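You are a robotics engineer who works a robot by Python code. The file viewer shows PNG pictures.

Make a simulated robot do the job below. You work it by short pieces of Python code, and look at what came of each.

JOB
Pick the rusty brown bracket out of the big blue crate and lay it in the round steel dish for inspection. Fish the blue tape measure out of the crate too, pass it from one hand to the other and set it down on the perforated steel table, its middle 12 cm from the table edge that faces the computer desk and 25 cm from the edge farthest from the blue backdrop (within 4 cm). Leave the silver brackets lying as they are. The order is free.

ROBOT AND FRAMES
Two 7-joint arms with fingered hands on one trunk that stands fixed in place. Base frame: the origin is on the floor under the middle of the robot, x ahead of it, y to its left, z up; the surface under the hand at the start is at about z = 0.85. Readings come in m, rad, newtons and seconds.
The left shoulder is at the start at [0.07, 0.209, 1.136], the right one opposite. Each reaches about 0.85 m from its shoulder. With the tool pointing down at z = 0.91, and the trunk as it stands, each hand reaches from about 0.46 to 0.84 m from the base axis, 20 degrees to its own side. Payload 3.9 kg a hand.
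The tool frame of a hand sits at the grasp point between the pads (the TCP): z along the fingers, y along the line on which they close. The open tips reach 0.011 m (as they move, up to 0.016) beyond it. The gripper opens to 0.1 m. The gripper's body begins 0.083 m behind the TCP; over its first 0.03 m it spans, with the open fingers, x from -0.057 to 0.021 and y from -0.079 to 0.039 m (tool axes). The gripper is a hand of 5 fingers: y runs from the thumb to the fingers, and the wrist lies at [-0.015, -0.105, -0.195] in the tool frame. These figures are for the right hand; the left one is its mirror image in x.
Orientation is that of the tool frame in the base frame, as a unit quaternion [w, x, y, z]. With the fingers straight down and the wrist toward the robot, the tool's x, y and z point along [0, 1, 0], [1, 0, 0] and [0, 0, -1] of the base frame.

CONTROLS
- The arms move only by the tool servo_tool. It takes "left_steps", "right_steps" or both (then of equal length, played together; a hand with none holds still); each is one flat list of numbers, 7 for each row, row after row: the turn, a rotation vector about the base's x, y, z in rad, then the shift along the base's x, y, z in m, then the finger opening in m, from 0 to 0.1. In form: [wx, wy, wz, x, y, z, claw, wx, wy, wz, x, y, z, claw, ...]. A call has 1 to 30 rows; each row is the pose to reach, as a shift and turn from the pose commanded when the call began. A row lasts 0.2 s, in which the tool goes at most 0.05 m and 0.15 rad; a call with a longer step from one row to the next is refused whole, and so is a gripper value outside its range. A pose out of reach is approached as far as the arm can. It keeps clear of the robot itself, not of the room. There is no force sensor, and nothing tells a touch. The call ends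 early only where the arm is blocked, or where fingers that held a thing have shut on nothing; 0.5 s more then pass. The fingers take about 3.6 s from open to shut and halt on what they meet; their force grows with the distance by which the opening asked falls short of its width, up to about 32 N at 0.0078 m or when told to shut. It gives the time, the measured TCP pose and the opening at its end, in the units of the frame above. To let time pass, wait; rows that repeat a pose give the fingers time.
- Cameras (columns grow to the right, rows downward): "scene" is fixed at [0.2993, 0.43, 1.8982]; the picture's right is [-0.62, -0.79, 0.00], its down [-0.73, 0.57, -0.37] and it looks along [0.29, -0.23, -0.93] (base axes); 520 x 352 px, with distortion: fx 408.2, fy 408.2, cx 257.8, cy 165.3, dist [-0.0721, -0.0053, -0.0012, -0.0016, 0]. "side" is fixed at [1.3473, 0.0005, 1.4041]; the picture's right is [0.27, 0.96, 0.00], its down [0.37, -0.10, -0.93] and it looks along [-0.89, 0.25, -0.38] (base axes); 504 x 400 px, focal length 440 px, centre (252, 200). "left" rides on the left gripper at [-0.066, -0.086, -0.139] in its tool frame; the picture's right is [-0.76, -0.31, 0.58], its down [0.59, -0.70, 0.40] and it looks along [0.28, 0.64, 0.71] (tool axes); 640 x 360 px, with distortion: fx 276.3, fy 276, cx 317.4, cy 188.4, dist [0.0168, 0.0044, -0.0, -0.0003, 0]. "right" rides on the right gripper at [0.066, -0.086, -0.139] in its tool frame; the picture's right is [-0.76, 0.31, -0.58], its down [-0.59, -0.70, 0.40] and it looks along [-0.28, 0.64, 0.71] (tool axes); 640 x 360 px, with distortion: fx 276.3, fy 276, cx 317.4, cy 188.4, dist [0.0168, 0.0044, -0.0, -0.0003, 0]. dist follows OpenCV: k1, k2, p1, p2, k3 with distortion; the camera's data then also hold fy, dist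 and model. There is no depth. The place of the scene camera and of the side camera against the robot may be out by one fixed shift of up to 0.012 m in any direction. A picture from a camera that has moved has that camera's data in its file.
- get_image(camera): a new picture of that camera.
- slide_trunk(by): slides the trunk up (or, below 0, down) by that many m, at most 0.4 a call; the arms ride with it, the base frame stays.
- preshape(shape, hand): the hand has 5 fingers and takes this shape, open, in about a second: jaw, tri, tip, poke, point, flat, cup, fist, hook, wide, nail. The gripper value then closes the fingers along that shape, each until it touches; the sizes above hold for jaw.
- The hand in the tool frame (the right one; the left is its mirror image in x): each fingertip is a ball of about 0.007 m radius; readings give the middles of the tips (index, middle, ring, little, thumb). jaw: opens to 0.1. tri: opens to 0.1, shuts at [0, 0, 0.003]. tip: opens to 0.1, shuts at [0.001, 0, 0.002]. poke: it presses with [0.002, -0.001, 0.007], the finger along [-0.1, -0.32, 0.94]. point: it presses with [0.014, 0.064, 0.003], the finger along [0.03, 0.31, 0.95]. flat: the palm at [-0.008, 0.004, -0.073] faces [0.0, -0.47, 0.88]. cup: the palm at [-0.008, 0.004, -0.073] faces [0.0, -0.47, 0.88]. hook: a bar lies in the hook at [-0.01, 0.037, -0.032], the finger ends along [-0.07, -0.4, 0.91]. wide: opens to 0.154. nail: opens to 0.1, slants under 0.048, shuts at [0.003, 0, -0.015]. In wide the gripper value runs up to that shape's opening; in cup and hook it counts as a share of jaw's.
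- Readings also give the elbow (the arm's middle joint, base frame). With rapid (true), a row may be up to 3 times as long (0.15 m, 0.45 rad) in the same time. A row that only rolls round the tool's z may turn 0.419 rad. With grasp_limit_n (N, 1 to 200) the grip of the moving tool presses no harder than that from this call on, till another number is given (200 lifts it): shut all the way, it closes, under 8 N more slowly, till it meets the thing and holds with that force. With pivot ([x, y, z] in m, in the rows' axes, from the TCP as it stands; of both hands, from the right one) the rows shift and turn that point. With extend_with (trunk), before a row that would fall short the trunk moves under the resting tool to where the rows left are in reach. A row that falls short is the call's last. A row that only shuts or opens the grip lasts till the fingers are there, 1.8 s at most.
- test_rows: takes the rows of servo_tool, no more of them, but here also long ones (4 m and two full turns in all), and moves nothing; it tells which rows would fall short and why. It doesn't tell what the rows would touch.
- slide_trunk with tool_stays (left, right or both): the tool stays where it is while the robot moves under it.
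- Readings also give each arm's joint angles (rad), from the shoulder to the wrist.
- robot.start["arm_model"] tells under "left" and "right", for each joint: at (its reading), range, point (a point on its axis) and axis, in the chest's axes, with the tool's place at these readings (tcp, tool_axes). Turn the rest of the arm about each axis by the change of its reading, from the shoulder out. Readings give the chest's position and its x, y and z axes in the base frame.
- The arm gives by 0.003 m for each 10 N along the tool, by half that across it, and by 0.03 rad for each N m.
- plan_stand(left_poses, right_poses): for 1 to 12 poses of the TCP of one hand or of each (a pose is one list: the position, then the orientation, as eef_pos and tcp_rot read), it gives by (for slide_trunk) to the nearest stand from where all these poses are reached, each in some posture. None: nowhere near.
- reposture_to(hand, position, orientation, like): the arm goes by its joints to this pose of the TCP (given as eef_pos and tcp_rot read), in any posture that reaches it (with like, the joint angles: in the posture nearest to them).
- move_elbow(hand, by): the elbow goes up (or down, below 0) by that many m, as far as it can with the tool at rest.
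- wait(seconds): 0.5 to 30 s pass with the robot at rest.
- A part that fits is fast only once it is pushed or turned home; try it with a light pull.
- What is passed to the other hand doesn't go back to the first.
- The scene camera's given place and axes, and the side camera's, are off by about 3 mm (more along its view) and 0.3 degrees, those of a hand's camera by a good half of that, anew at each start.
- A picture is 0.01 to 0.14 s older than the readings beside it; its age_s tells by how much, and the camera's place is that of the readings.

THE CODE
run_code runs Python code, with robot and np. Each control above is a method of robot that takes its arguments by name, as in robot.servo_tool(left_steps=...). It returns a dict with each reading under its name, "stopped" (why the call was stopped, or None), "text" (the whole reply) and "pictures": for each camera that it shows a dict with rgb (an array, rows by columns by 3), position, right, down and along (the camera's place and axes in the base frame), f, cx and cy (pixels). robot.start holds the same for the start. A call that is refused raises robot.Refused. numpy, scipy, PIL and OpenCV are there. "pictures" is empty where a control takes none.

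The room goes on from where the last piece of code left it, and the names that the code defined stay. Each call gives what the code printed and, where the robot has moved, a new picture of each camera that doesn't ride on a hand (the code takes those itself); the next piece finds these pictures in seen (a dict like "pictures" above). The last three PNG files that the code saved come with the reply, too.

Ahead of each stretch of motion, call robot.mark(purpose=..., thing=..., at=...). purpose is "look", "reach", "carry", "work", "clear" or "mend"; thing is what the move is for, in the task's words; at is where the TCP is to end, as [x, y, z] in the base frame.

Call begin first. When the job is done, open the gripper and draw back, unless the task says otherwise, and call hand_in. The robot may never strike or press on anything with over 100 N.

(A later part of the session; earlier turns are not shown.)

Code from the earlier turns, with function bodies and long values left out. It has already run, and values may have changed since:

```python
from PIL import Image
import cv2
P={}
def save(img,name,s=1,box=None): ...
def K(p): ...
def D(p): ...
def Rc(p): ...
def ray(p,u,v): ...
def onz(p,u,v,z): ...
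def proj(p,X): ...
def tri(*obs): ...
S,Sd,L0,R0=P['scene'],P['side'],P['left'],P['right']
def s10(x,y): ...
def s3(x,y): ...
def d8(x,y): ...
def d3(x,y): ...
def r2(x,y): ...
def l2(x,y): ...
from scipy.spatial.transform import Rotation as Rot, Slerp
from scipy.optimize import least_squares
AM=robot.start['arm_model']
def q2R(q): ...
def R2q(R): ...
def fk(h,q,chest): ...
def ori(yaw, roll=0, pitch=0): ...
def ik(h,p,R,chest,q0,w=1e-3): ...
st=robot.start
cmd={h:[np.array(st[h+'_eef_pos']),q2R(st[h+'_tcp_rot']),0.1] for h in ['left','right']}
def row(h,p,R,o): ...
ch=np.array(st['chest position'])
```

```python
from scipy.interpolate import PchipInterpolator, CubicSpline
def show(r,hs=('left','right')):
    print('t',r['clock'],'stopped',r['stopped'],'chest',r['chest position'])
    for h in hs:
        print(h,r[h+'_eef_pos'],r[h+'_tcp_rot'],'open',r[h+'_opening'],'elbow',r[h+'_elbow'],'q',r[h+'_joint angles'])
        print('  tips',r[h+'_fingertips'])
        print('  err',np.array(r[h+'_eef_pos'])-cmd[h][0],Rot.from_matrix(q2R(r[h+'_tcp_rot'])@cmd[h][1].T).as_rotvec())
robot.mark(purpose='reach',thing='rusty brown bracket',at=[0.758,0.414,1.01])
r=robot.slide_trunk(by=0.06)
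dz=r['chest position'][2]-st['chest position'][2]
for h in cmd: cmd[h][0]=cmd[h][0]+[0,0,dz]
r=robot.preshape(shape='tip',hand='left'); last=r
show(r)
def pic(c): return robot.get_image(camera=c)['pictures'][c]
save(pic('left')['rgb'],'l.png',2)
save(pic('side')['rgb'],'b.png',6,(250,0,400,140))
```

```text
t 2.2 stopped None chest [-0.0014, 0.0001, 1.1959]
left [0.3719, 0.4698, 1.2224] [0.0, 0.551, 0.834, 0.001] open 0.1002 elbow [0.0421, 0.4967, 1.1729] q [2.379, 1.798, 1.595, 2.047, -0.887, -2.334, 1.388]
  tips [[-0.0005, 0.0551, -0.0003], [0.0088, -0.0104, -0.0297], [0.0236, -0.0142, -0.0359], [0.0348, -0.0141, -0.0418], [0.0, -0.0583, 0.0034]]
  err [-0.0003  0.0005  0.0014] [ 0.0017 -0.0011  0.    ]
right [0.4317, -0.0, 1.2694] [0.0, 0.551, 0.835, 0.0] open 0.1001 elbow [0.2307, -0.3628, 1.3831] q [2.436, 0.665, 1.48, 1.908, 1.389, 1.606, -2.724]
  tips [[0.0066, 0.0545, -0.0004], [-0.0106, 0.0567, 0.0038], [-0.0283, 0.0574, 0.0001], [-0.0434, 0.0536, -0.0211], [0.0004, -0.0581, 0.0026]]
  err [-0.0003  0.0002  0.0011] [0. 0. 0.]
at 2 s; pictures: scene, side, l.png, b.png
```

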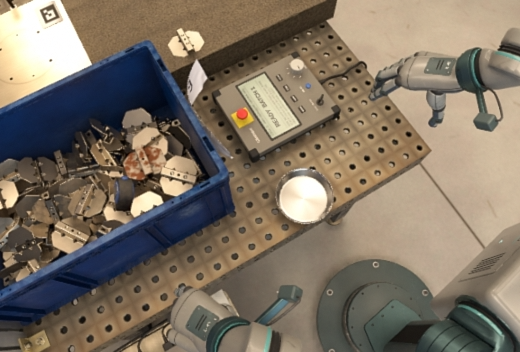

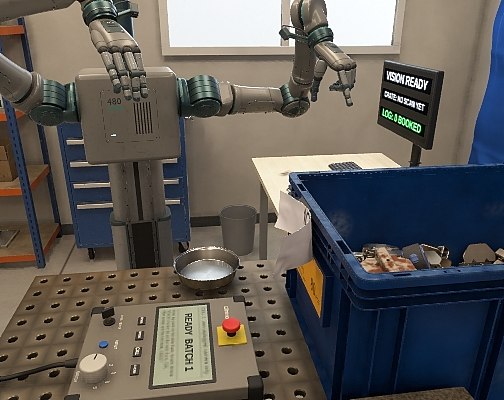

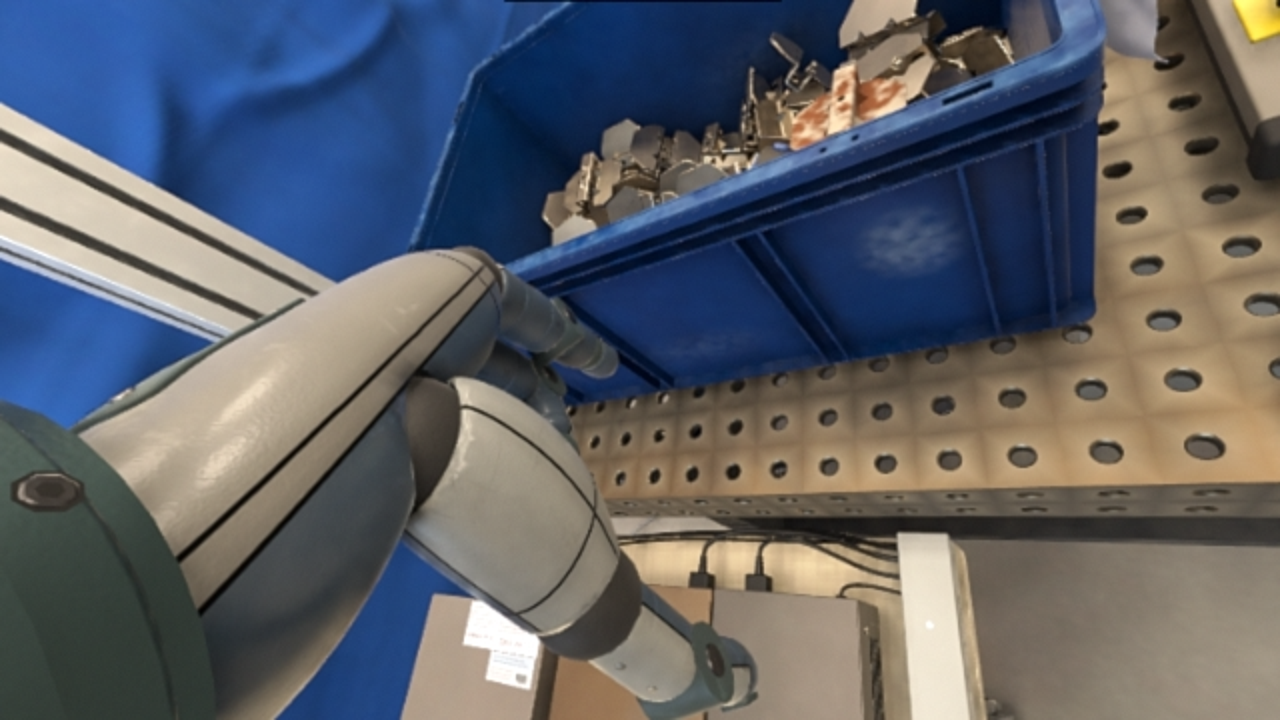

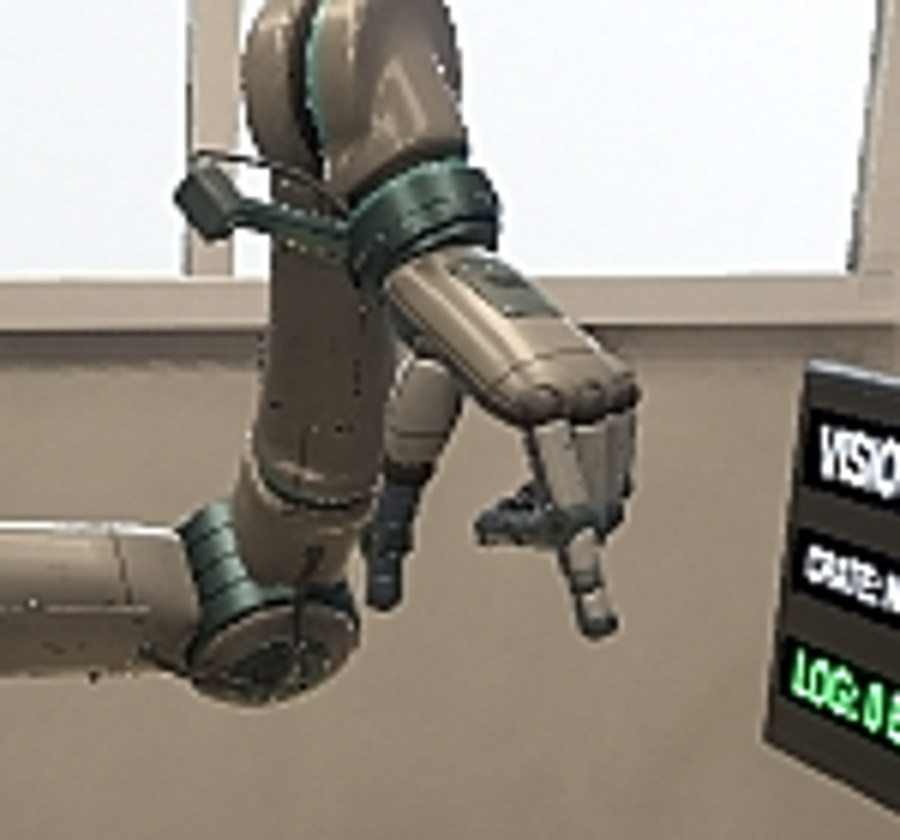

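```python
def path(h,wps,n=None,v=0.03,w=0.10,ease=True):
    """smooth path through waypoints (p,R,opening); returns list of poses"""
    W=[tuple(cmd[h])]+[(np.array(p,float),R,o) for p,R,o in wps]
    seg=[max(np.linalg.norm(b[0]-a[0])/v,Rot.from_matrix(b[1]@a[1].T).magnitude()/w,abs(b[2]-a[2])/0.006,1e-3) for a,b in zip(W,W[1:])]
    s=np.r_[0,np.cumsum(seg)]
    if n is None: n=int(min(30,max(2,np.ceil(s[-1]*1.15))))
    X=np.array([np.r_[a[0],Rot.from_matrix(a[1]@W[0][1].T).as_rotvec(),a[2]] for a in W])
    f=PchipInterpolator(s,X)
    u=np.arange(1,n+1)/n
    if ease: u=0.4*u+0.6*(3*u**2-2*u**3)
    return [(x[:3],Rot.from_rotvec(x[3:6]).as_matrix()@W[0][1],float(np.clip(x[6],0,0.1))) for x in f(u*s[-1])]
def rows(h,poses): return [float(v) for p,R,o in poses for v in row(h,p,R,o)]
def test(**kw): print(robot.test_rows(**{h+'_steps':rows(h,ps) for h,ps in kw.items()})['text'])
def go(left=None,right=None,**kw):
    global last
    a={h+'_steps':rows(h,ps) for h,ps in (('left',left),('right',right)) if ps}
    r=robot.servo_tool(**a,**kw); last=r
    for h,ps in (('left',left),('right',right)):
        if ps:
            cmd[h]=[np.array(ps[-1][0]),ps[-1][1],ps[-1][2]]
    show(r,[h for h,ps in (('left',left),('right',right)) if ps])
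    if r['stopped']: print(r['text'])
    return r
G=np.array([0.758,0.414,1.010]); RG=ori(78,-18)
hov=G-0.09*RG[:,2]
ps=path('left',[([0.58,0.445,1.195],ori(58,-11),0.065),([0.68,0.429,1.165],ori(73,-16.5),0.05),(hov,RG,0.044)])
q=np.array(last['left_joint angles']);ch=np.array(last['chest position'])
for p,R,o in ps:
    q,e=ik('left',p,R,ch,q);pts=fk('left',q,ch)[2]
    print(p,round(o,3),q.round(2),round(e,4),pts[3],pts[5])
test(left=ps)
```

```text
[0.3851 0.4681 1.2207] 0.098 [ 2.37  1.77  1.57  2.03 -0.93 -2.3   1.42] 0.0 [0.0499 0.4972 1.1769] [0.2825 0.4386 1.4154]
[0.403  0.4664 1.2198] 0.095 [ 2.35  1.72  1.55  2.   -0.98 -2.26  1.47] 0.0 [0.0593 0.4981 1.1858] [0.3005 0.4341 1.4142]
[0.425  0.4641 1.2182] 0.091 [ 2.33  1.66  1.52  1.96 -1.04 -2.21  1.53] 0.0 [0.0715 0.4985 1.1967] [0.3227 0.4283 1.4121]
[0.4504 0.4614 1.2157] 0.086 [ 2.3   1.6   1.49  1.91 -1.11 -2.16  1.6 ] 0.0 [0.0864 0.4976 1.2088] [0.3483 0.4215 1.4088]
[0.4784 0.4581 1.2122] 0.082 [ 2.27  1.52  1.46  1.85 -1.17 -2.11  1.68] 0.0 [0.1039 0.4952 1.2215] [0.3765 0.4137 1.4044]
[0.5083 0.4545 1.2077] 0.077 [ 2.24  1.44  1.44  1.78 -1.23 -2.06  1.77] 0.0 [0.124  0.4905 1.2343] [0.4068 0.405  1.3989]
[0.5394 0.4505 1.2024] 0.071 [ 2.2   1.35  1.41  1.7  -1.28 -2.01  1.86] 0.0 [0.1462 0.4833 1.2466] [0.4385 0.3958 1.3925]
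[0.571  0.4462 1.1967] 0.066 [ 2.16  1.25  1.39  1.6  -1.32 -1.96  1.94] 0.0 [0.1701 0.473  1.2576] [0.4709 0.3861 1.3856]
[0.6032 0.4416 1.1904] 0.061 [ 2.12  1.15  1.37  1.49 -1.36 -1.92  2.02] 0.0 [0.1954 0.4593 1.267 ] [0.5039 0.3758 1.3778]
[0.6356 0.4365 1.1826] 0.056 [ 2.08  1.04  1.35  1.37 -1.39 -1.87  2.1 ] 0.0 [0.2214 0.4423 1.2736] [0.5368 0.3644 1.3679]
[0.6642 0.4317 1.1728] 0.052 [ 2.03  0.94  1.34  1.25 -1.42 -1.83  2.16] 0.0 [0.2449 0.4241 1.2763] [0.566  0.3543 1.3564]
[0.686 0.428 1.161] 0.049 [ 1.99  0.86  1.33  1.15 -1.45 -1.78  2.18] 0.0 [0.2632 0.4081 1.2753] [0.5888 0.3468 1.3434]
[0.7029 0.425  1.1443] 0.047 [ 1.95  0.8   1.32  1.07 -1.47 -1.74  2.2 ] 0.0 [0.2773 0.3951 1.2708] [0.6067 0.3412 1.3261]
[0.7159 0.4227 1.1257] 0.046 [ 1.91  0.75  1.31  1.   -1.49 -1.69  2.21] 0.0 [0.2882 0.3848 1.2645] [0.6203 0.3369 1.3069]
[0.725  0.4209 1.1086] 0.045 [ 1.87  0.72  1.3   0.96 -1.51 -1.65  2.21] 0.0 [0.2959 0.3772 1.2581] [0.63   0.3341 1.2896]
[0.7308 0.4198 1.0956] 0.044 [ 1.85  0.7   1.3   0.93 -1.52 -1.62  2.21] 0.0 [0.3009 0.3721 1.253 ] [0.636  0.3324 1.2764]
every row is in reach
left fingertips at the last pose, as now bent (base frame): [[0.743, 0.474, 1.097], [0.711, 0.414, 1.123], [0.695, 0.411, 1.123], [0.683, 0.416, 1.125], [0.72, 0.363, 1.094]]
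at 2 s; pictures: scene, side
```

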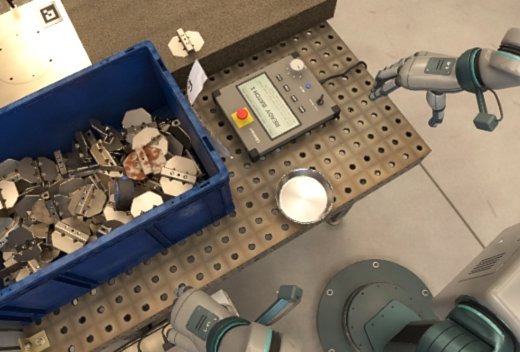

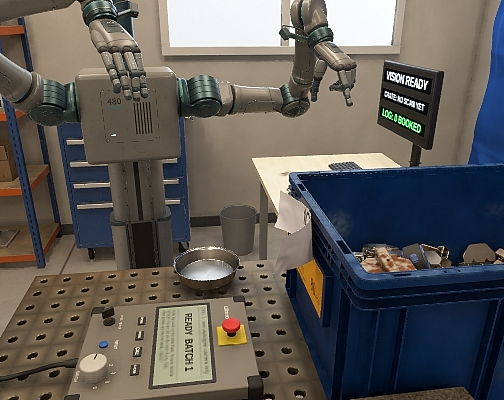

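```python
La=pic('left')
r=go(left=ps)
L1=pic('left'); save(L1['rgb'],'l.png',2)
save(pic('side')['rgb'],'b.png',3)
```

```text
t 5.9 stopped None chest [-0.0011, 0.0, 1.1958]
left [0.731, 0.4201, 1.0969] [0.156, 0.102, 0.982, -0.016] open 0.0408 elbow [0.3027, 0.3727, 1.2544] q [1.862, 0.7, 1.267, 0.934, -1.506, -1.618, 2.217]
  tips [[0.0001, 0.0286, 0.0041], [0.0088, -0.012, -0.0335], [0.0239, -0.0164, -0.0408], [0.0339, -0.0154, -0.0476], [0.0, -0.0295, 0.003]]
  err [0.0002 0.0003 0.0013] [ 0.0002 -0.0009  0.0025]
at 6 s; pictures: scene, side, l.png, b.png
```

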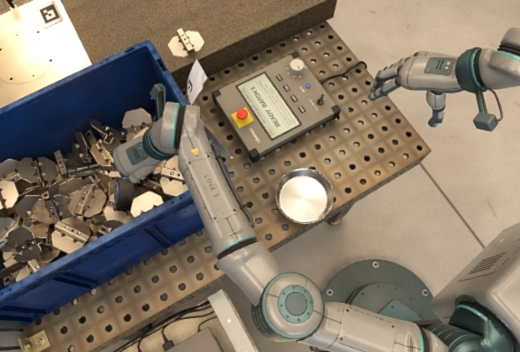

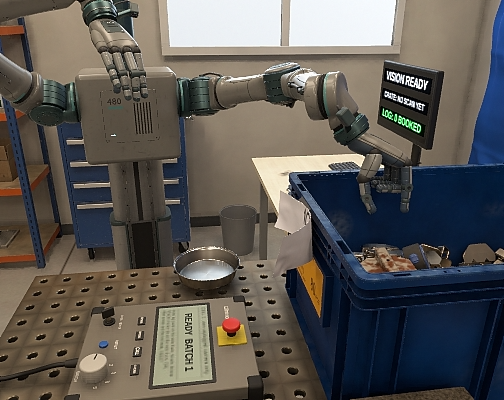

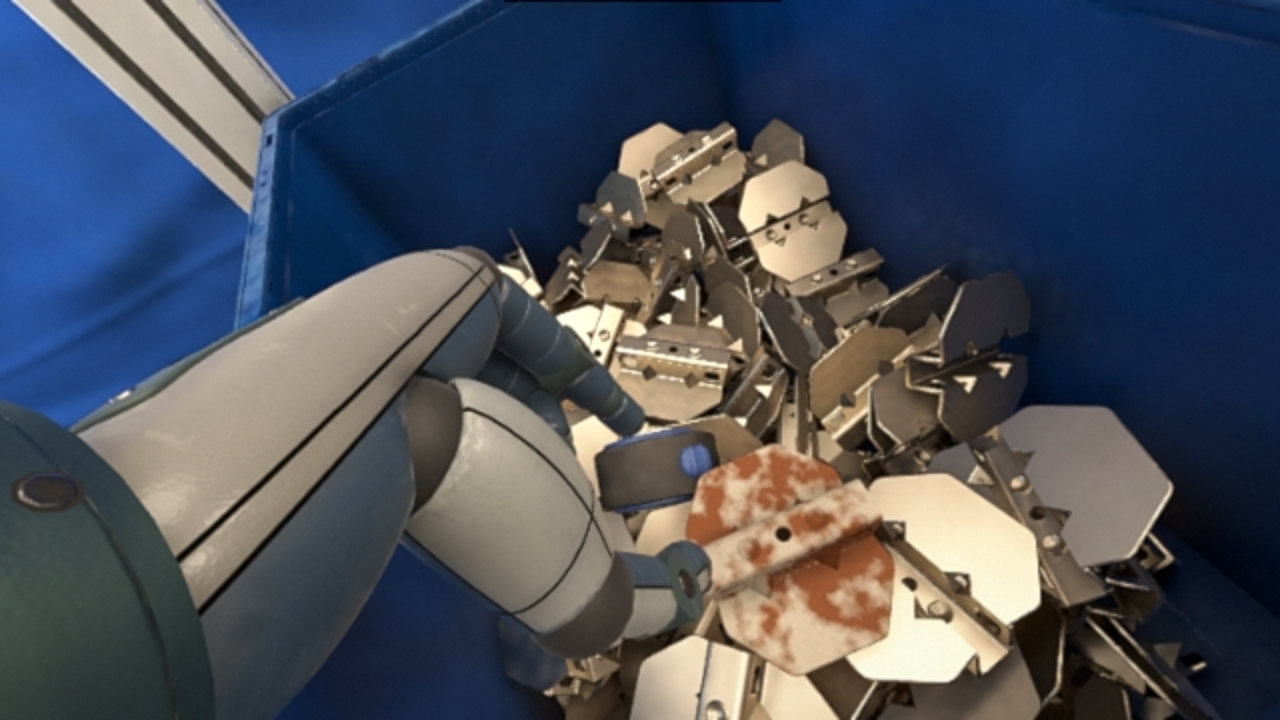

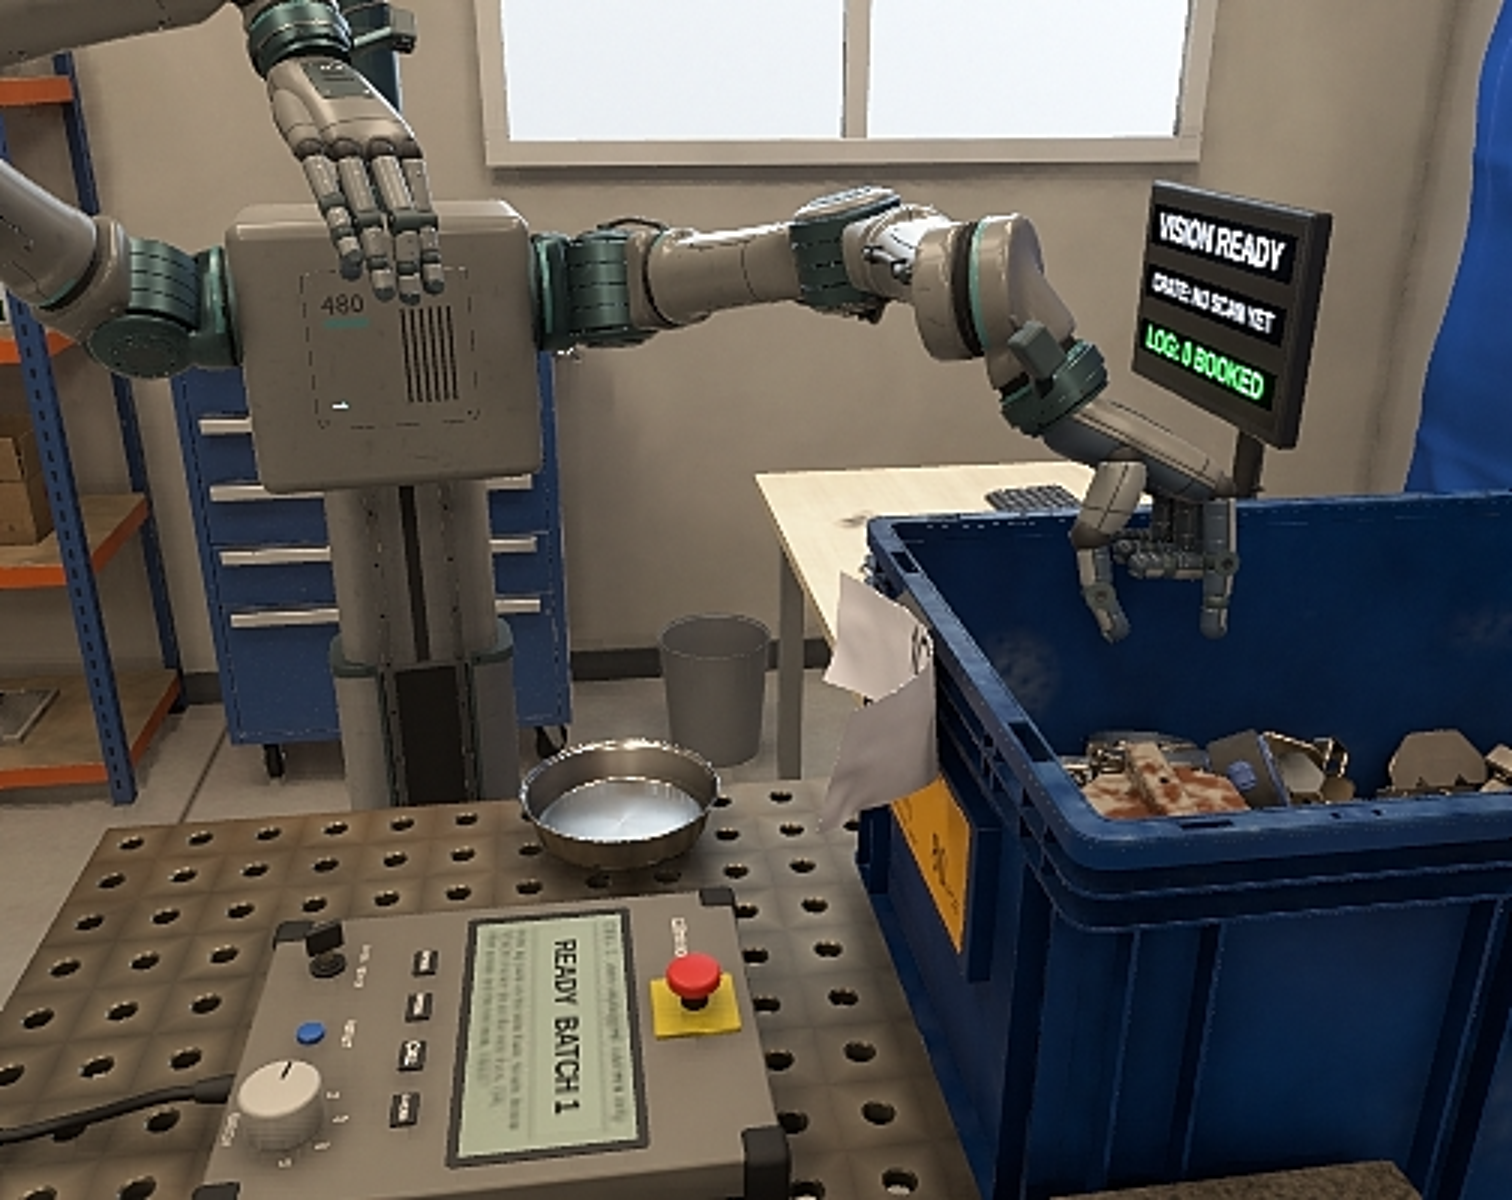

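```python
def tipsW(r,h): return np.array(r[h+'_eef_pos'])+np.array(r[h+'_fingertips'])@q2R(r[h+'_tcp_rot']).T
def ov(p,name,s,box,pts=(),lines=(),rad=None):
    im=np.array(Image.fromarray(p['rgb']).crop(box).resize((int((box[2]-box[0])*s),int((box[3]-box[1])*s)),Image.BICUBIC))
    f=lambda X:((proj(p,X)+.5-box[:2])*s).round().astype(np.int32)
    for X in pts:
        u=f(X)[0]; cv2.circle(im,tuple(int(a) for a in u),2,(0,255,0),-1)
        if rad: cv2.circle(im,tuple(int(a) for a in u),int(rad*p['f']*s/((X-p['position'])@p['along'])),(0,255,0),1)
    for l in lines: cv2.polylines(im,[f(np.array(l))],False,(255,0,255),1)
    Image.fromarray(im).save(name)
Sd1=pic('side')
ov(Sd1,'b.png',10,(345,165,445,280),tipsW(last,'left'),rad=0.007)
ov(L1,'l.png',7,(280,190,470,350),list(tipsW(last,'left'))+[np.array([0.7617,0.4129,1.0136]),np.array([0.7525,0.4729,1.0032])],rad=0.007)
ov(La,'c.png',12,(380,20,470,85),[np.array([0.7617,0.4129,1.0136]),np.array([0.7525,0.4729,1.0032])])
```

```text
at 6 s; pictures: b.png, l.png, c.png
```

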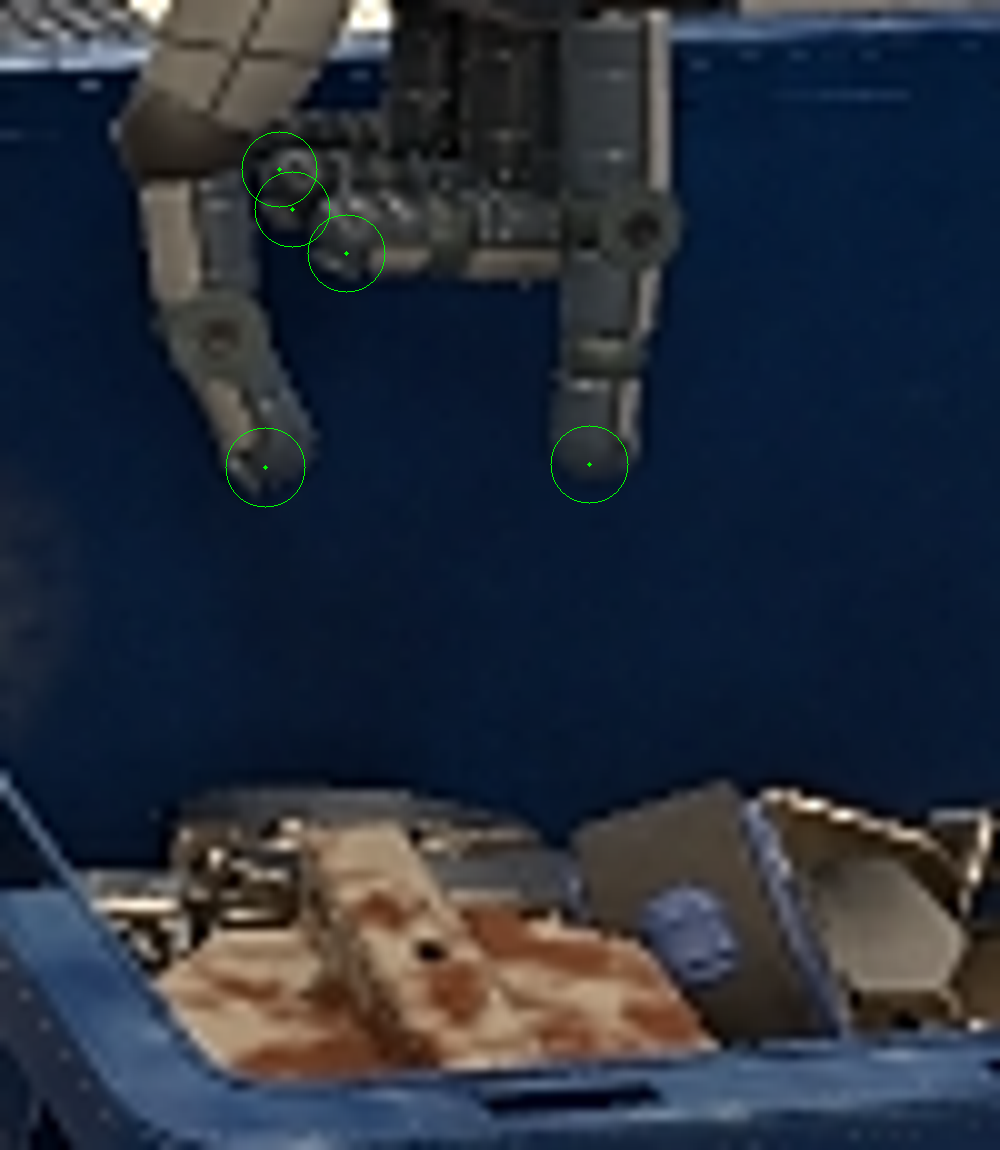

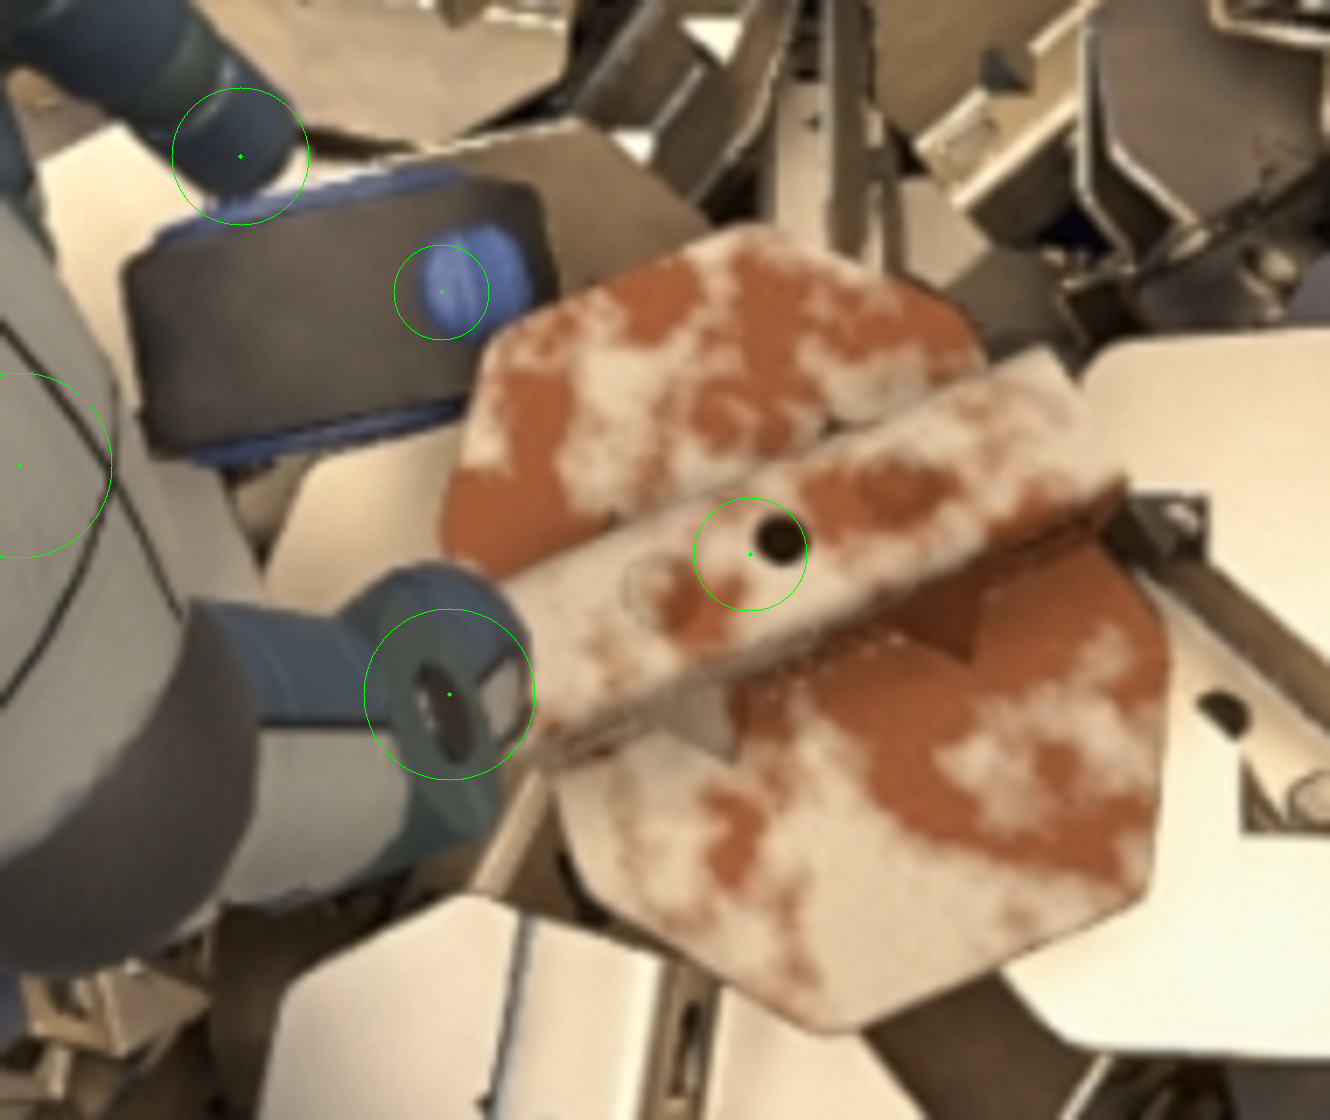

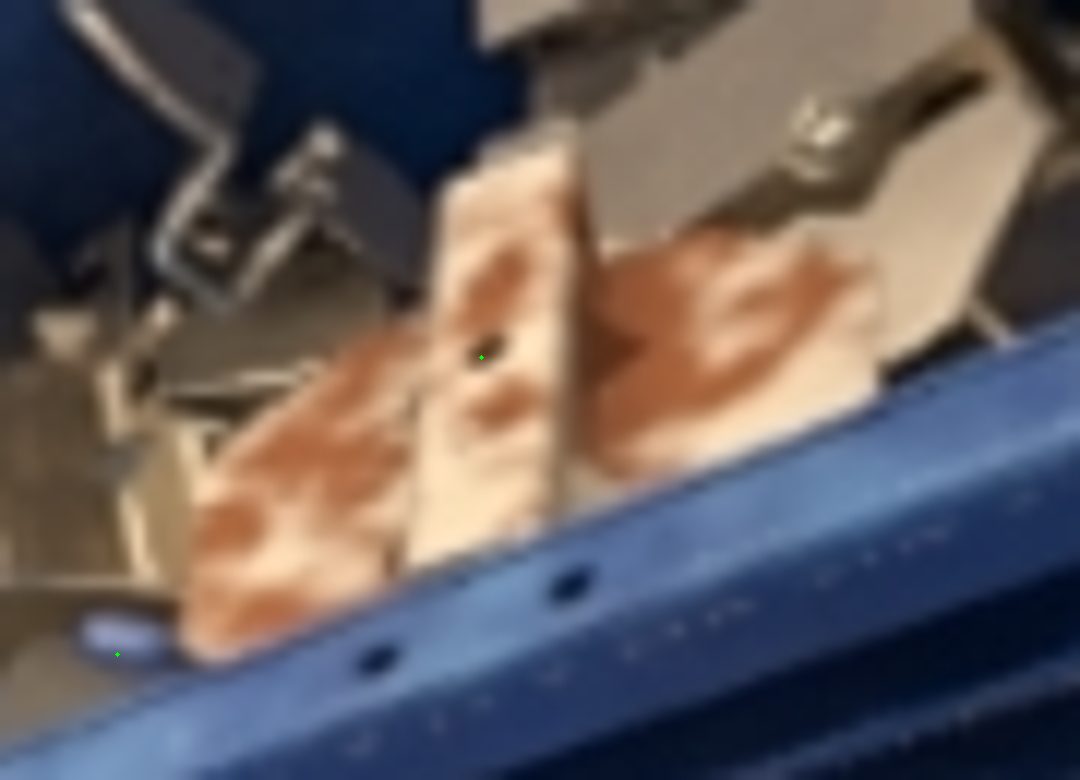

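```python
def h7(x,y): return (L1,280+x/7-.5,190+y/7-.5)
def a12(x,y): return (La,380+x/12-.5,20+y/12-.5)
def d10(x,y): return (Sd1,345+x/10-.5,165+y/10-.5)
F={}
F['hole']=tri(h7(781,540),a12(486,351),s10(530,488),d10(430,951))
F['hole_h']=tri(h7(781,540),a12(486,351))
F['farL']=tri(h7(1050,345),a12(482,152))
F['farR']=tri(h7(1128,472),a12(575,117))
F['wR far']=tri(h7(1168,615),a12(722,222),s10(575,360))
F['wR out far']=tri(h7(1148,900),a12(880,255),s10(700,385))
F['wR out near']=tri(h7(825,1038),s10(762,520),d10(145,985))
F['wR near']=tri(h7(585,890),s10(700,625),d10(215,930))
F['wL far']=tri(h7(965,315),a12(380,320),s10(400,430))
F['wL out far']=tri(h7(755,220),a12(195,490),s10(335,530))
F['wL out near']=tri(h7(488,335),a12(180,645),s10(385,675),d10(635,938))
F['wL near']=tri(h7(438,530),s10(505,705),d10(515,905))
F['gus near']=tri(h7(738,765),a12(620,480))
F['gus far']=tri(h7(972,665),a12(648,345))
F['button']=tri(h7(470,280),a12(120,635),s10(350,678),d10(690,935))
for k,v in F.items(): print(k,v)
W=np.array([v[0] for k,v in F.items() if k[0]=='w']);c=W.mean(0);n=np.linalg.svd(W-c)[2][2];n*=np.sign(n[2]);print(c,n,(W-c)@n,(F['hole'][0]-c)@n)
```

```text
hole (array([0.7634, 0.4124, 1.0134]), [array([-2.4,  1.3]), array([-0.2, -0.2]), array([ 0.2, -0.7]), array([0.6, 0.6])])
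hole_h (array([0.766 , 0.4127, 1.0108]), [array([0.1, 0.3]), array([-0.2,  0. ])])
farL (array([0.806 , 0.4089, 1.013 ]), [array([1.6, 2.8]), array([-1.6,  0.2])])
farR (array([0.8024, 0.3942, 1.012 ]), [array([0.4, 0.7]), array([-0.4,  0.1])])
wR far (array([0.8002, 0.384 , 0.9848]), [array([1.1, 2.2]), array([-2.2,  1.1]), array([ 0.6, -0.6])])
wR out far (array([0.7749, 0.364 , 0.9858]), [array([-0.5, -0.1]), array([-0.5,  0.6]), array([ 0.3, -0.5])])
wR out near (array([0.7328, 0.3729, 0.9951]), [array([-3.9, -0.1]), array([-0.4, -1. ]), array([-0.6,  0.8])])
wR near (array([0.7186, 0.3987, 0.9948]), [array([-2.8,  2.7]), array([ 0.1, -1. ]), array([1.2, 0.7])])
wL far (array([0.8077, 0.429 , 0.9918]), [array([-0.6,  0.1]), array([-0.5,  0.7]), array([ 0.2, -0.7])])
wL out far (array([0.7955, 0.4587, 0.9902]), [array([-0.5,  1. ]), array([ 0.8, -0.5]), array([-0.9,  0.1])])
wL out near (array([0.7511, 0.4644, 1.0008]), [array([-2.6,  1.6]), array([-0.2, -0.1]), array([ 0.3, -1. ]), array([0.9, 0.7])])
wL near (array([0.7301, 0.4484, 0.9979]), [array([-3.1, -0.3]), array([-1. , -0.9]), array([-1.5,  1.1])])
gus near (array([0.7462, 0.4006, 0.995 ]), [array([-0.5, -1. ]), array([ 0.5, -0.1])])
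gus far (array([0.7772, 0.3938, 0.9892]), [array([0.1, 0.1]), array([-0.1,  0. ])])
button (array([0.7548, 0.472 , 1.0033]), [array([-1.8,  0.9]), array([0.1, 0.5]), array([-0.1, -1. ]), array([0.5, 0.3])])
[0.7639 0.415  0.9927] [ 0.1124 -0.0864  0.9899] [-0.001  -0.0011  0.0026 -0.0015  0.0029 -0.0027  0.0024 -0.0015] 0.02072116500054536
at 6 s; pictures: none, as the robot has not moved
```

```python
for xy in [(935,20),(1292,600),(1020,0),(1300,420),(1285,625),(175,1245)]:
    print(xy,onz(*s10(*xy),1.12))
G=np.array([0.762,0.4138,1.006]); RG=ori(78,-18,1.5)
ps=path('left',[(G,RG,0.044)],n=7)
t=robot.test_rows(left_steps=rows('left',ps))['text'];print(t)
if t.startswith('every row'):
    robot.mark(purpose='reach',thing='rusty brown bracket',at=[float(v) for v in G])
    r=go(left=ps)
    L2=pic('left');Sd2=pic('side')
    ov(Sd2,'b.png',6,(270,100,460,290),tipsW(last,'left'),rad=0.007)
    ov(L2,'l.png',2,(0,0,640,360),list(tipsW(last,'left'))+[F['hole_h'][0]])
```

```text
(935, 20) [0.7462 0.2869 1.12  ]
(1292, 600) [0.5885 0.3053 1.12  ]
(1020, 0) [0.7388 0.2694 1.12  ]
(1300, 420) [0.62   0.2802 1.12  ]
(1285, 625) [0.5849 0.3096 1.12  ]
(175, 1245) [0.6135 0.5563 1.12  ]
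every row is in reach
left fingertips at the last pose, as now bent (base frame): [[0.769, 0.442, 1.004], [0.741, 0.405, 1.036], [0.724, 0.405, 1.038], [0.713, 0.408, 1.042], [0.757, 0.385, 1.004]]
t 7.9 stopped None chest [-0.0014, 0.0002, 1.1958]
left [0.7623, 0.4135, 1.007] [0.159, 0.104, 0.982, -0.003] open 0.041 elbow [0.3297, 0.3368, 1.213] q [1.674, 0.553, 1.244, 0.709, -1.611, -1.401, 2.173]
  tips [[0.0001, 0.0286, 0.0041], [0.0088, -0.012, -0.0335], [0.0239, -0.0164, -0.0408], [0.0339, -0.0154, -0.0476], [0.0, -0.0295, 0.003]]
  err [ 0.0003 -0.0003  0.001 ] [ 0.0001 -0.0042  0.0027]
at 8 s; pictures: scene, side, b.png, l.png
```

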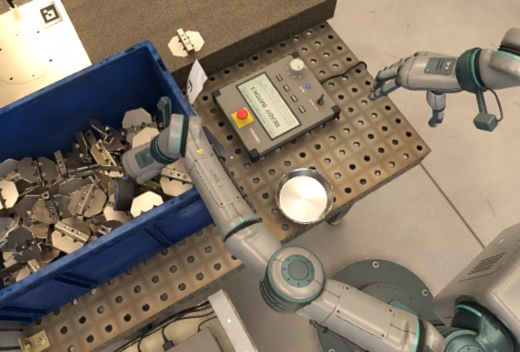

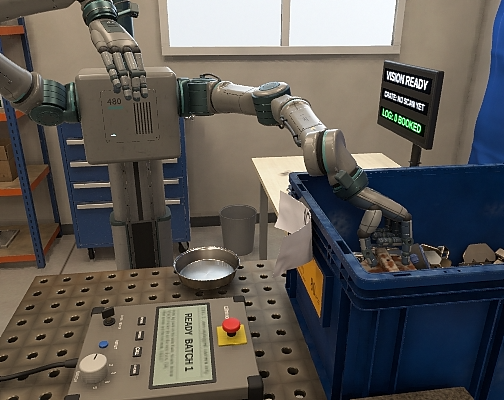

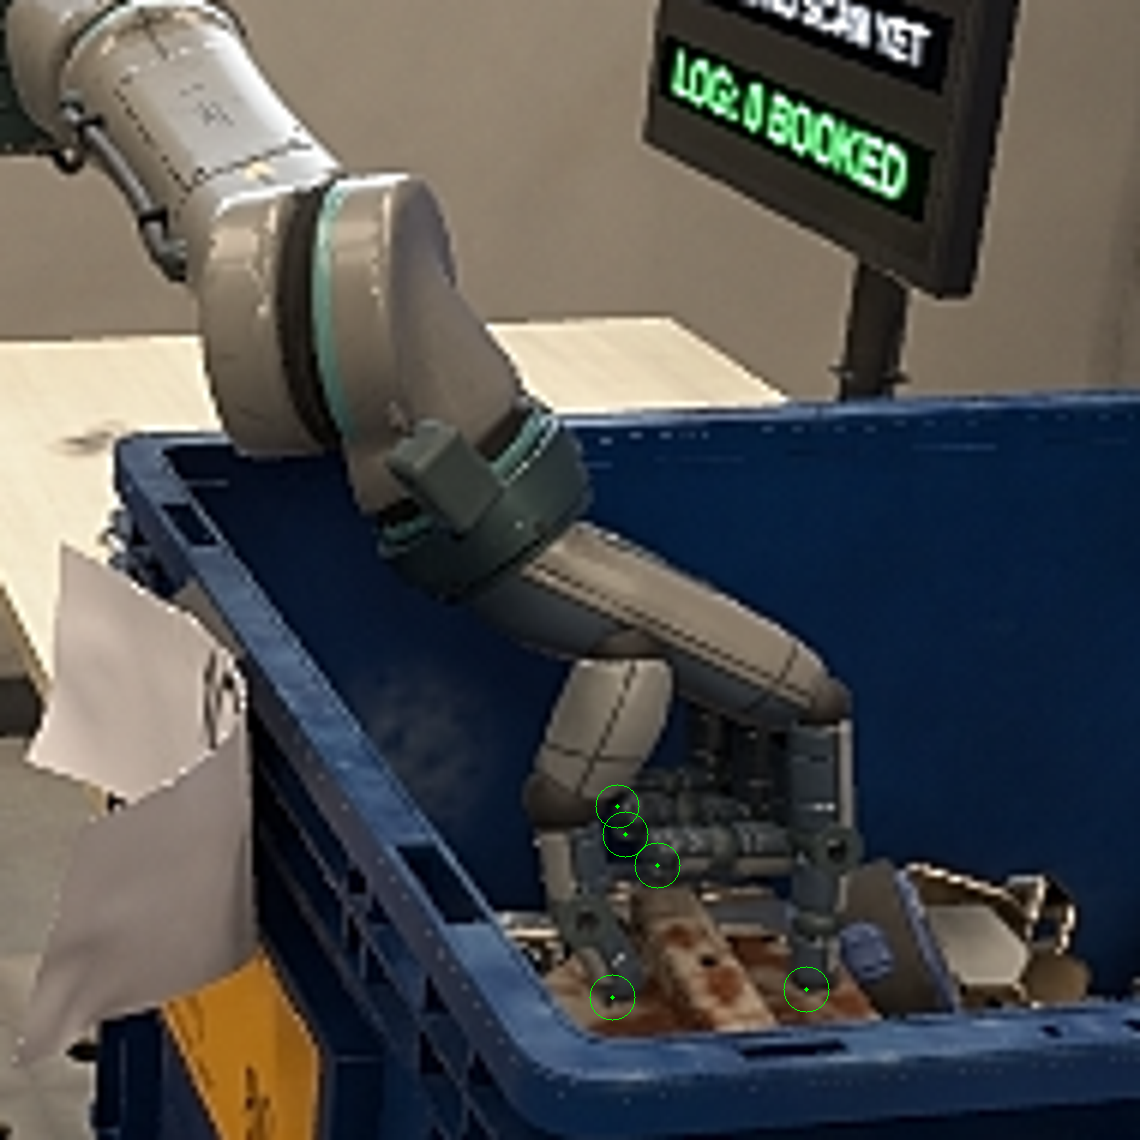

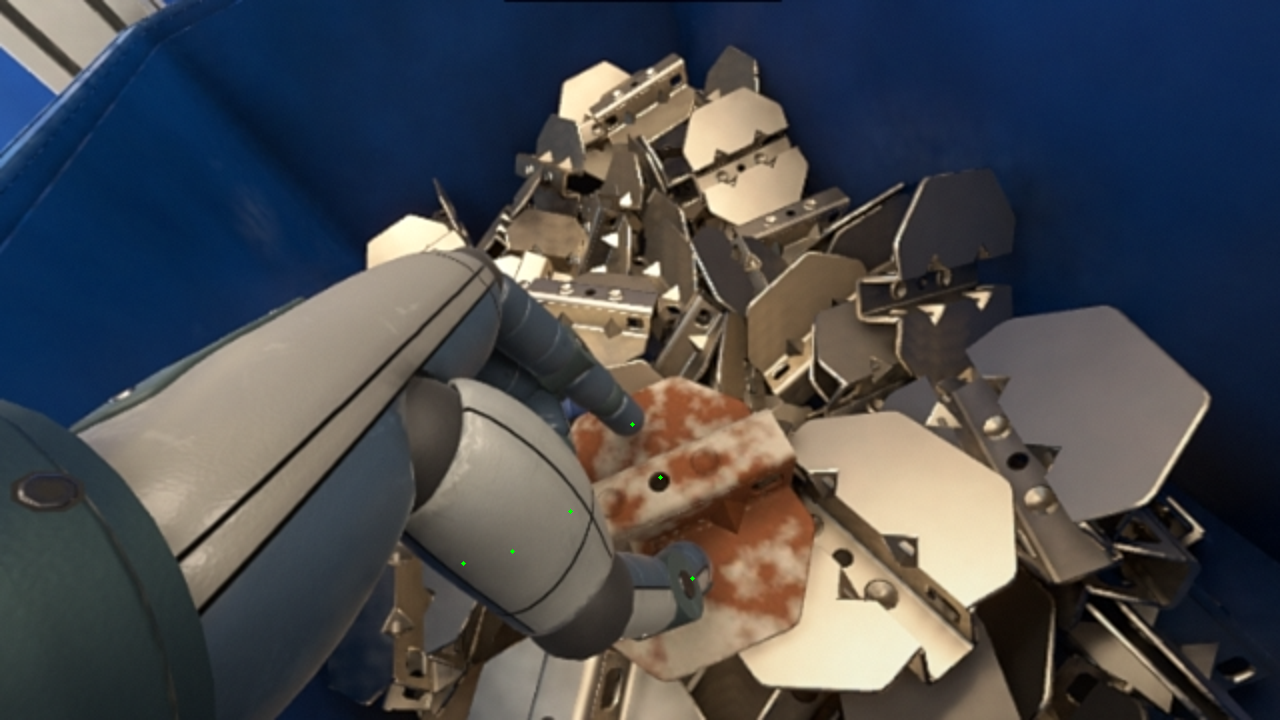

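```python
print(tri(h7(781,540),a12(486,351),(L2,659.5/2-.5,482/2-.5)))
G2=G+[0,0,-0.002]
r=go(left=[(G2,RG,0.038),(G2,RG,0.0)],grasp_limit_n=20)
L3=pic('left');Sd3=pic('side')
ov(Sd3,'b.png',10,(340,190,440,290),tipsW(last,'left'))
ov(L3,'l.png',2,(0,0,640,360),list(tipsW(last,'left')))
```

```text
(array([0.7656, 0.4124, 1.0107]), [array([0.1, 0.9]), array([0.1, 0.1]), array([-0.1, -1.5])])
t 10.9 stopped None chest [-0.0012, 0.0, 1.1958]
left [0.7633, 0.4144, 1.0051] [0.158, 0.104, 0.982, -0.003] open 0.0125 elbow [0.3323, 0.3373, 1.2151] q [1.672, 0.553, 1.241, 0.709, -1.613, -1.398, 2.176]
  tips [[-0.0012, 0.0117, 0.0024], [0.0078, -0.0156, -0.0413], [0.0227, -0.0194, -0.0477], [0.0314, -0.0171, -0.0584], [0.0025, -0.0168, 0.0019]]
  err [0.0013 0.0006 0.0011] [ 0.0003 -0.0022  0.0027]
at 11 s; pictures: scene, side, b.png, l.png
```

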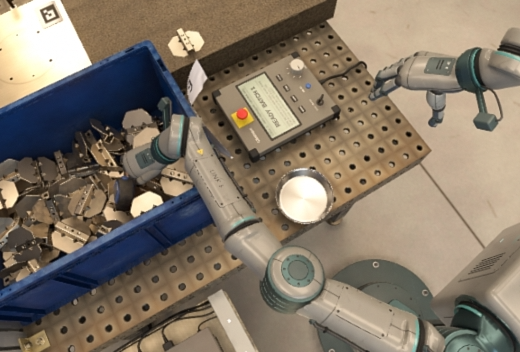

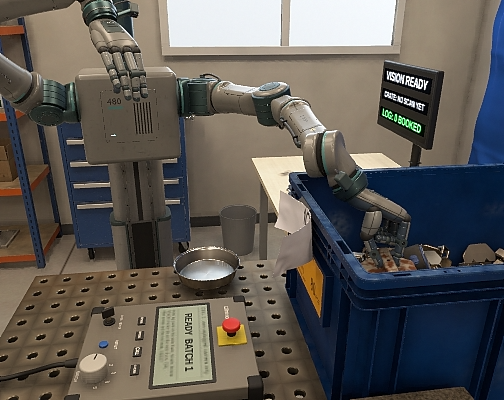

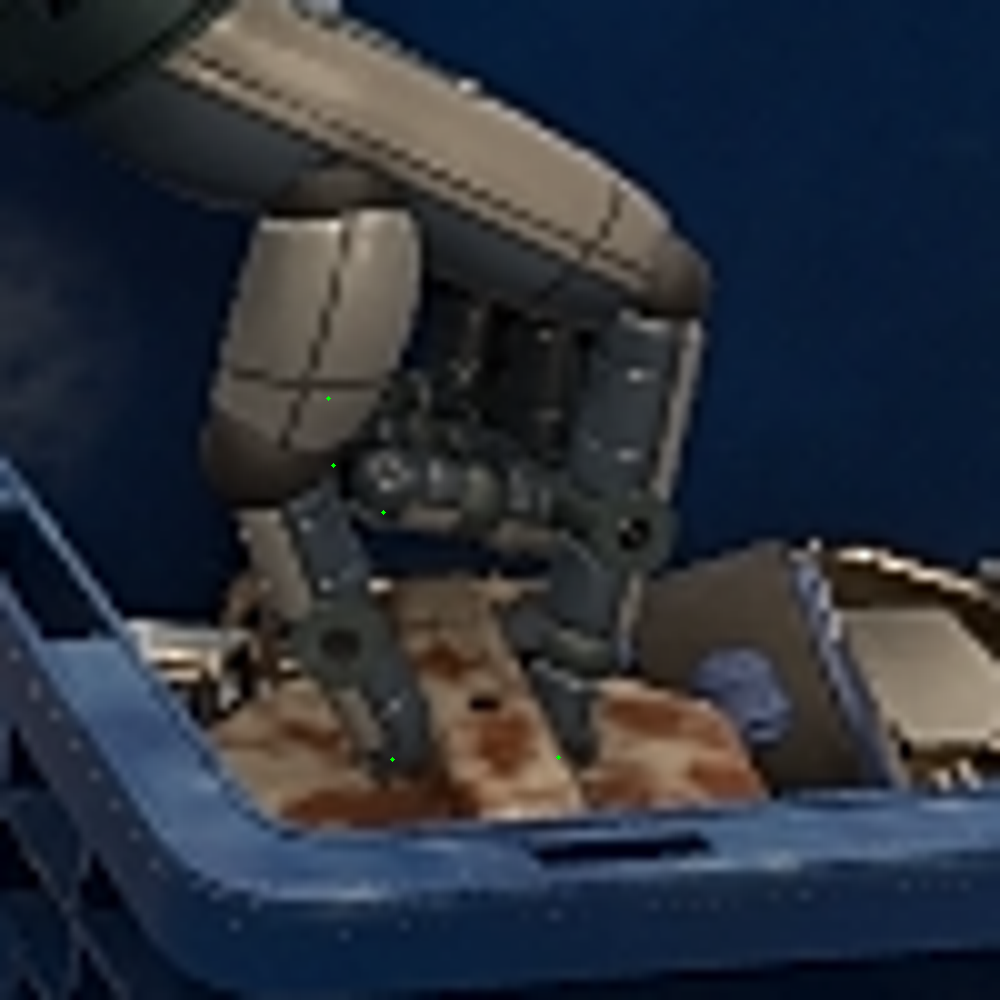

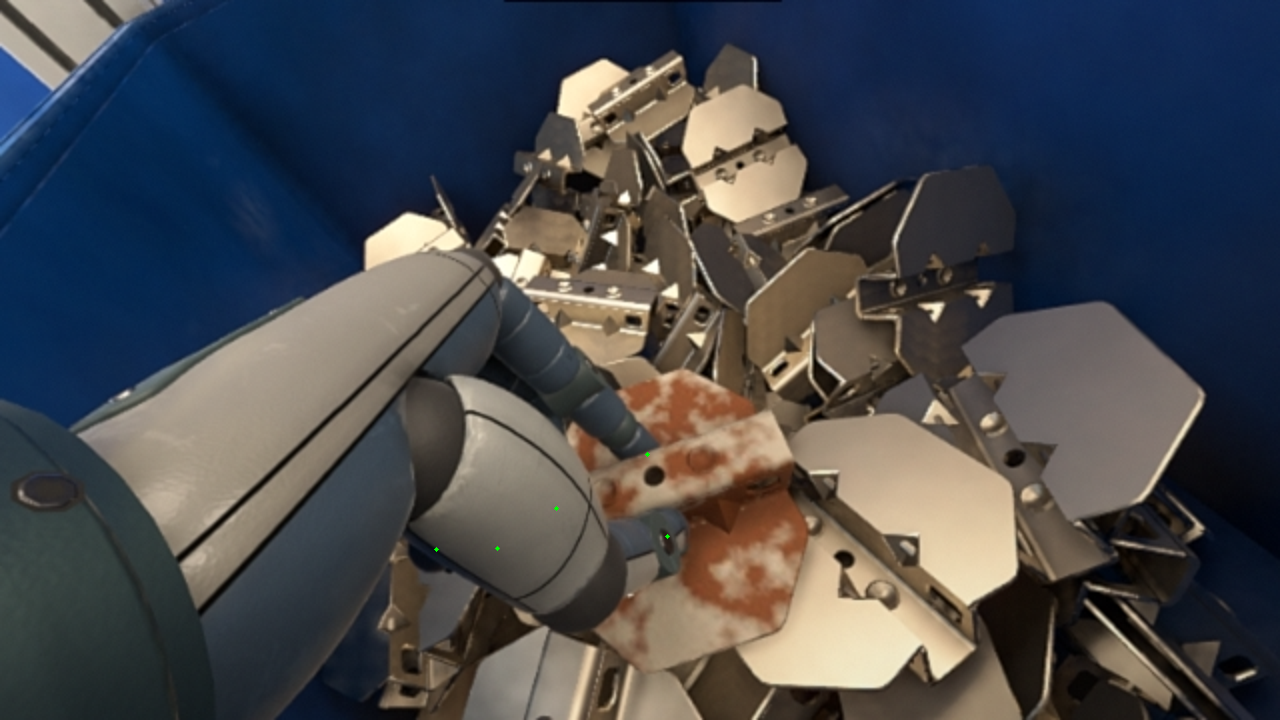

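```python
print('paper',tri(s3(695,472),d3(842,572),r2(468,152)),tri(s3(592,180),d3(820,828),r2(718,108)),tri(s3(622,236),d3(820,828),r2(672,172)))
DISH=np.array([0.479,0.135])
robot.mark(purpose='carry',thing='rusty brown bracket',at=[0.479,0.135,0.872])
ps=path('left',[([0.759,0.4138,1.03],RG,0.0),([0.738,0.412,1.10],RG,0.0)],n=8)
t=robot.test_rows(left_steps=rows('left',ps))['text'];print(t)
if t.startswith('every row'):
    r=go(left=ps)
    L4=pic('left');Sd4=pic('side')
    ov(Sd4,'b.png',8,(320,150,460,290),tipsW(last,'left'))
    ov(L4,'l.png',2,(0,0,640,360),list(tipsW(last,'left')))
```

```text
paper (array([0.6059, 0.2497, 1.0809]), [array([ 5.1, -1.3]), array([-7.5, 11. ]), array([ -4.8, -25.7])]) (array([0.8638, 0.1774, 1.0979]), [array([-1.7, -2.3]), array([ 8.7, -9.8]), array([-1.8, 11.4])]) (array([0.825 , 0.175 , 1.0565]), [array([ 0.5, -0.8]), array([-2.4,  1.8]), array([-1.4, -2.7])])
every row is in reach
left fingertips at the last pose, as now bent (base frame): [[0.742, 0.424, 1.099], [0.715, 0.401, 1.137], [0.698, 0.4, 1.139], [0.688, 0.404, 1.146], [0.733, 0.396, 1.098]]
t 12.9 stopped None chest [-0.0012, 0.0002, 1.1959]
left [0.738, 0.4104, 1.1012] [0.159, 0.104, 0.982, -0.002] open 0.0124 elbow [0.3061, 0.3642, 1.2551] q [1.855, 0.667, 1.278, 0.915, -1.532, -1.63, 2.234]
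  tips [[-0.0012, 0.0117, 0.0024], [0.0083, -0.0159, -0.0491], [0.0225, -0.0189, -0.0531], [0.0319, -0.0169, -0.0624], [0.0002, -0.0165, 0.003]]
  err [ 0.     -0.0016  0.0012] [ 0.0021 -0.0044  0.003 ]
at 13 s; pictures: scene, side, b.png, l.png
```

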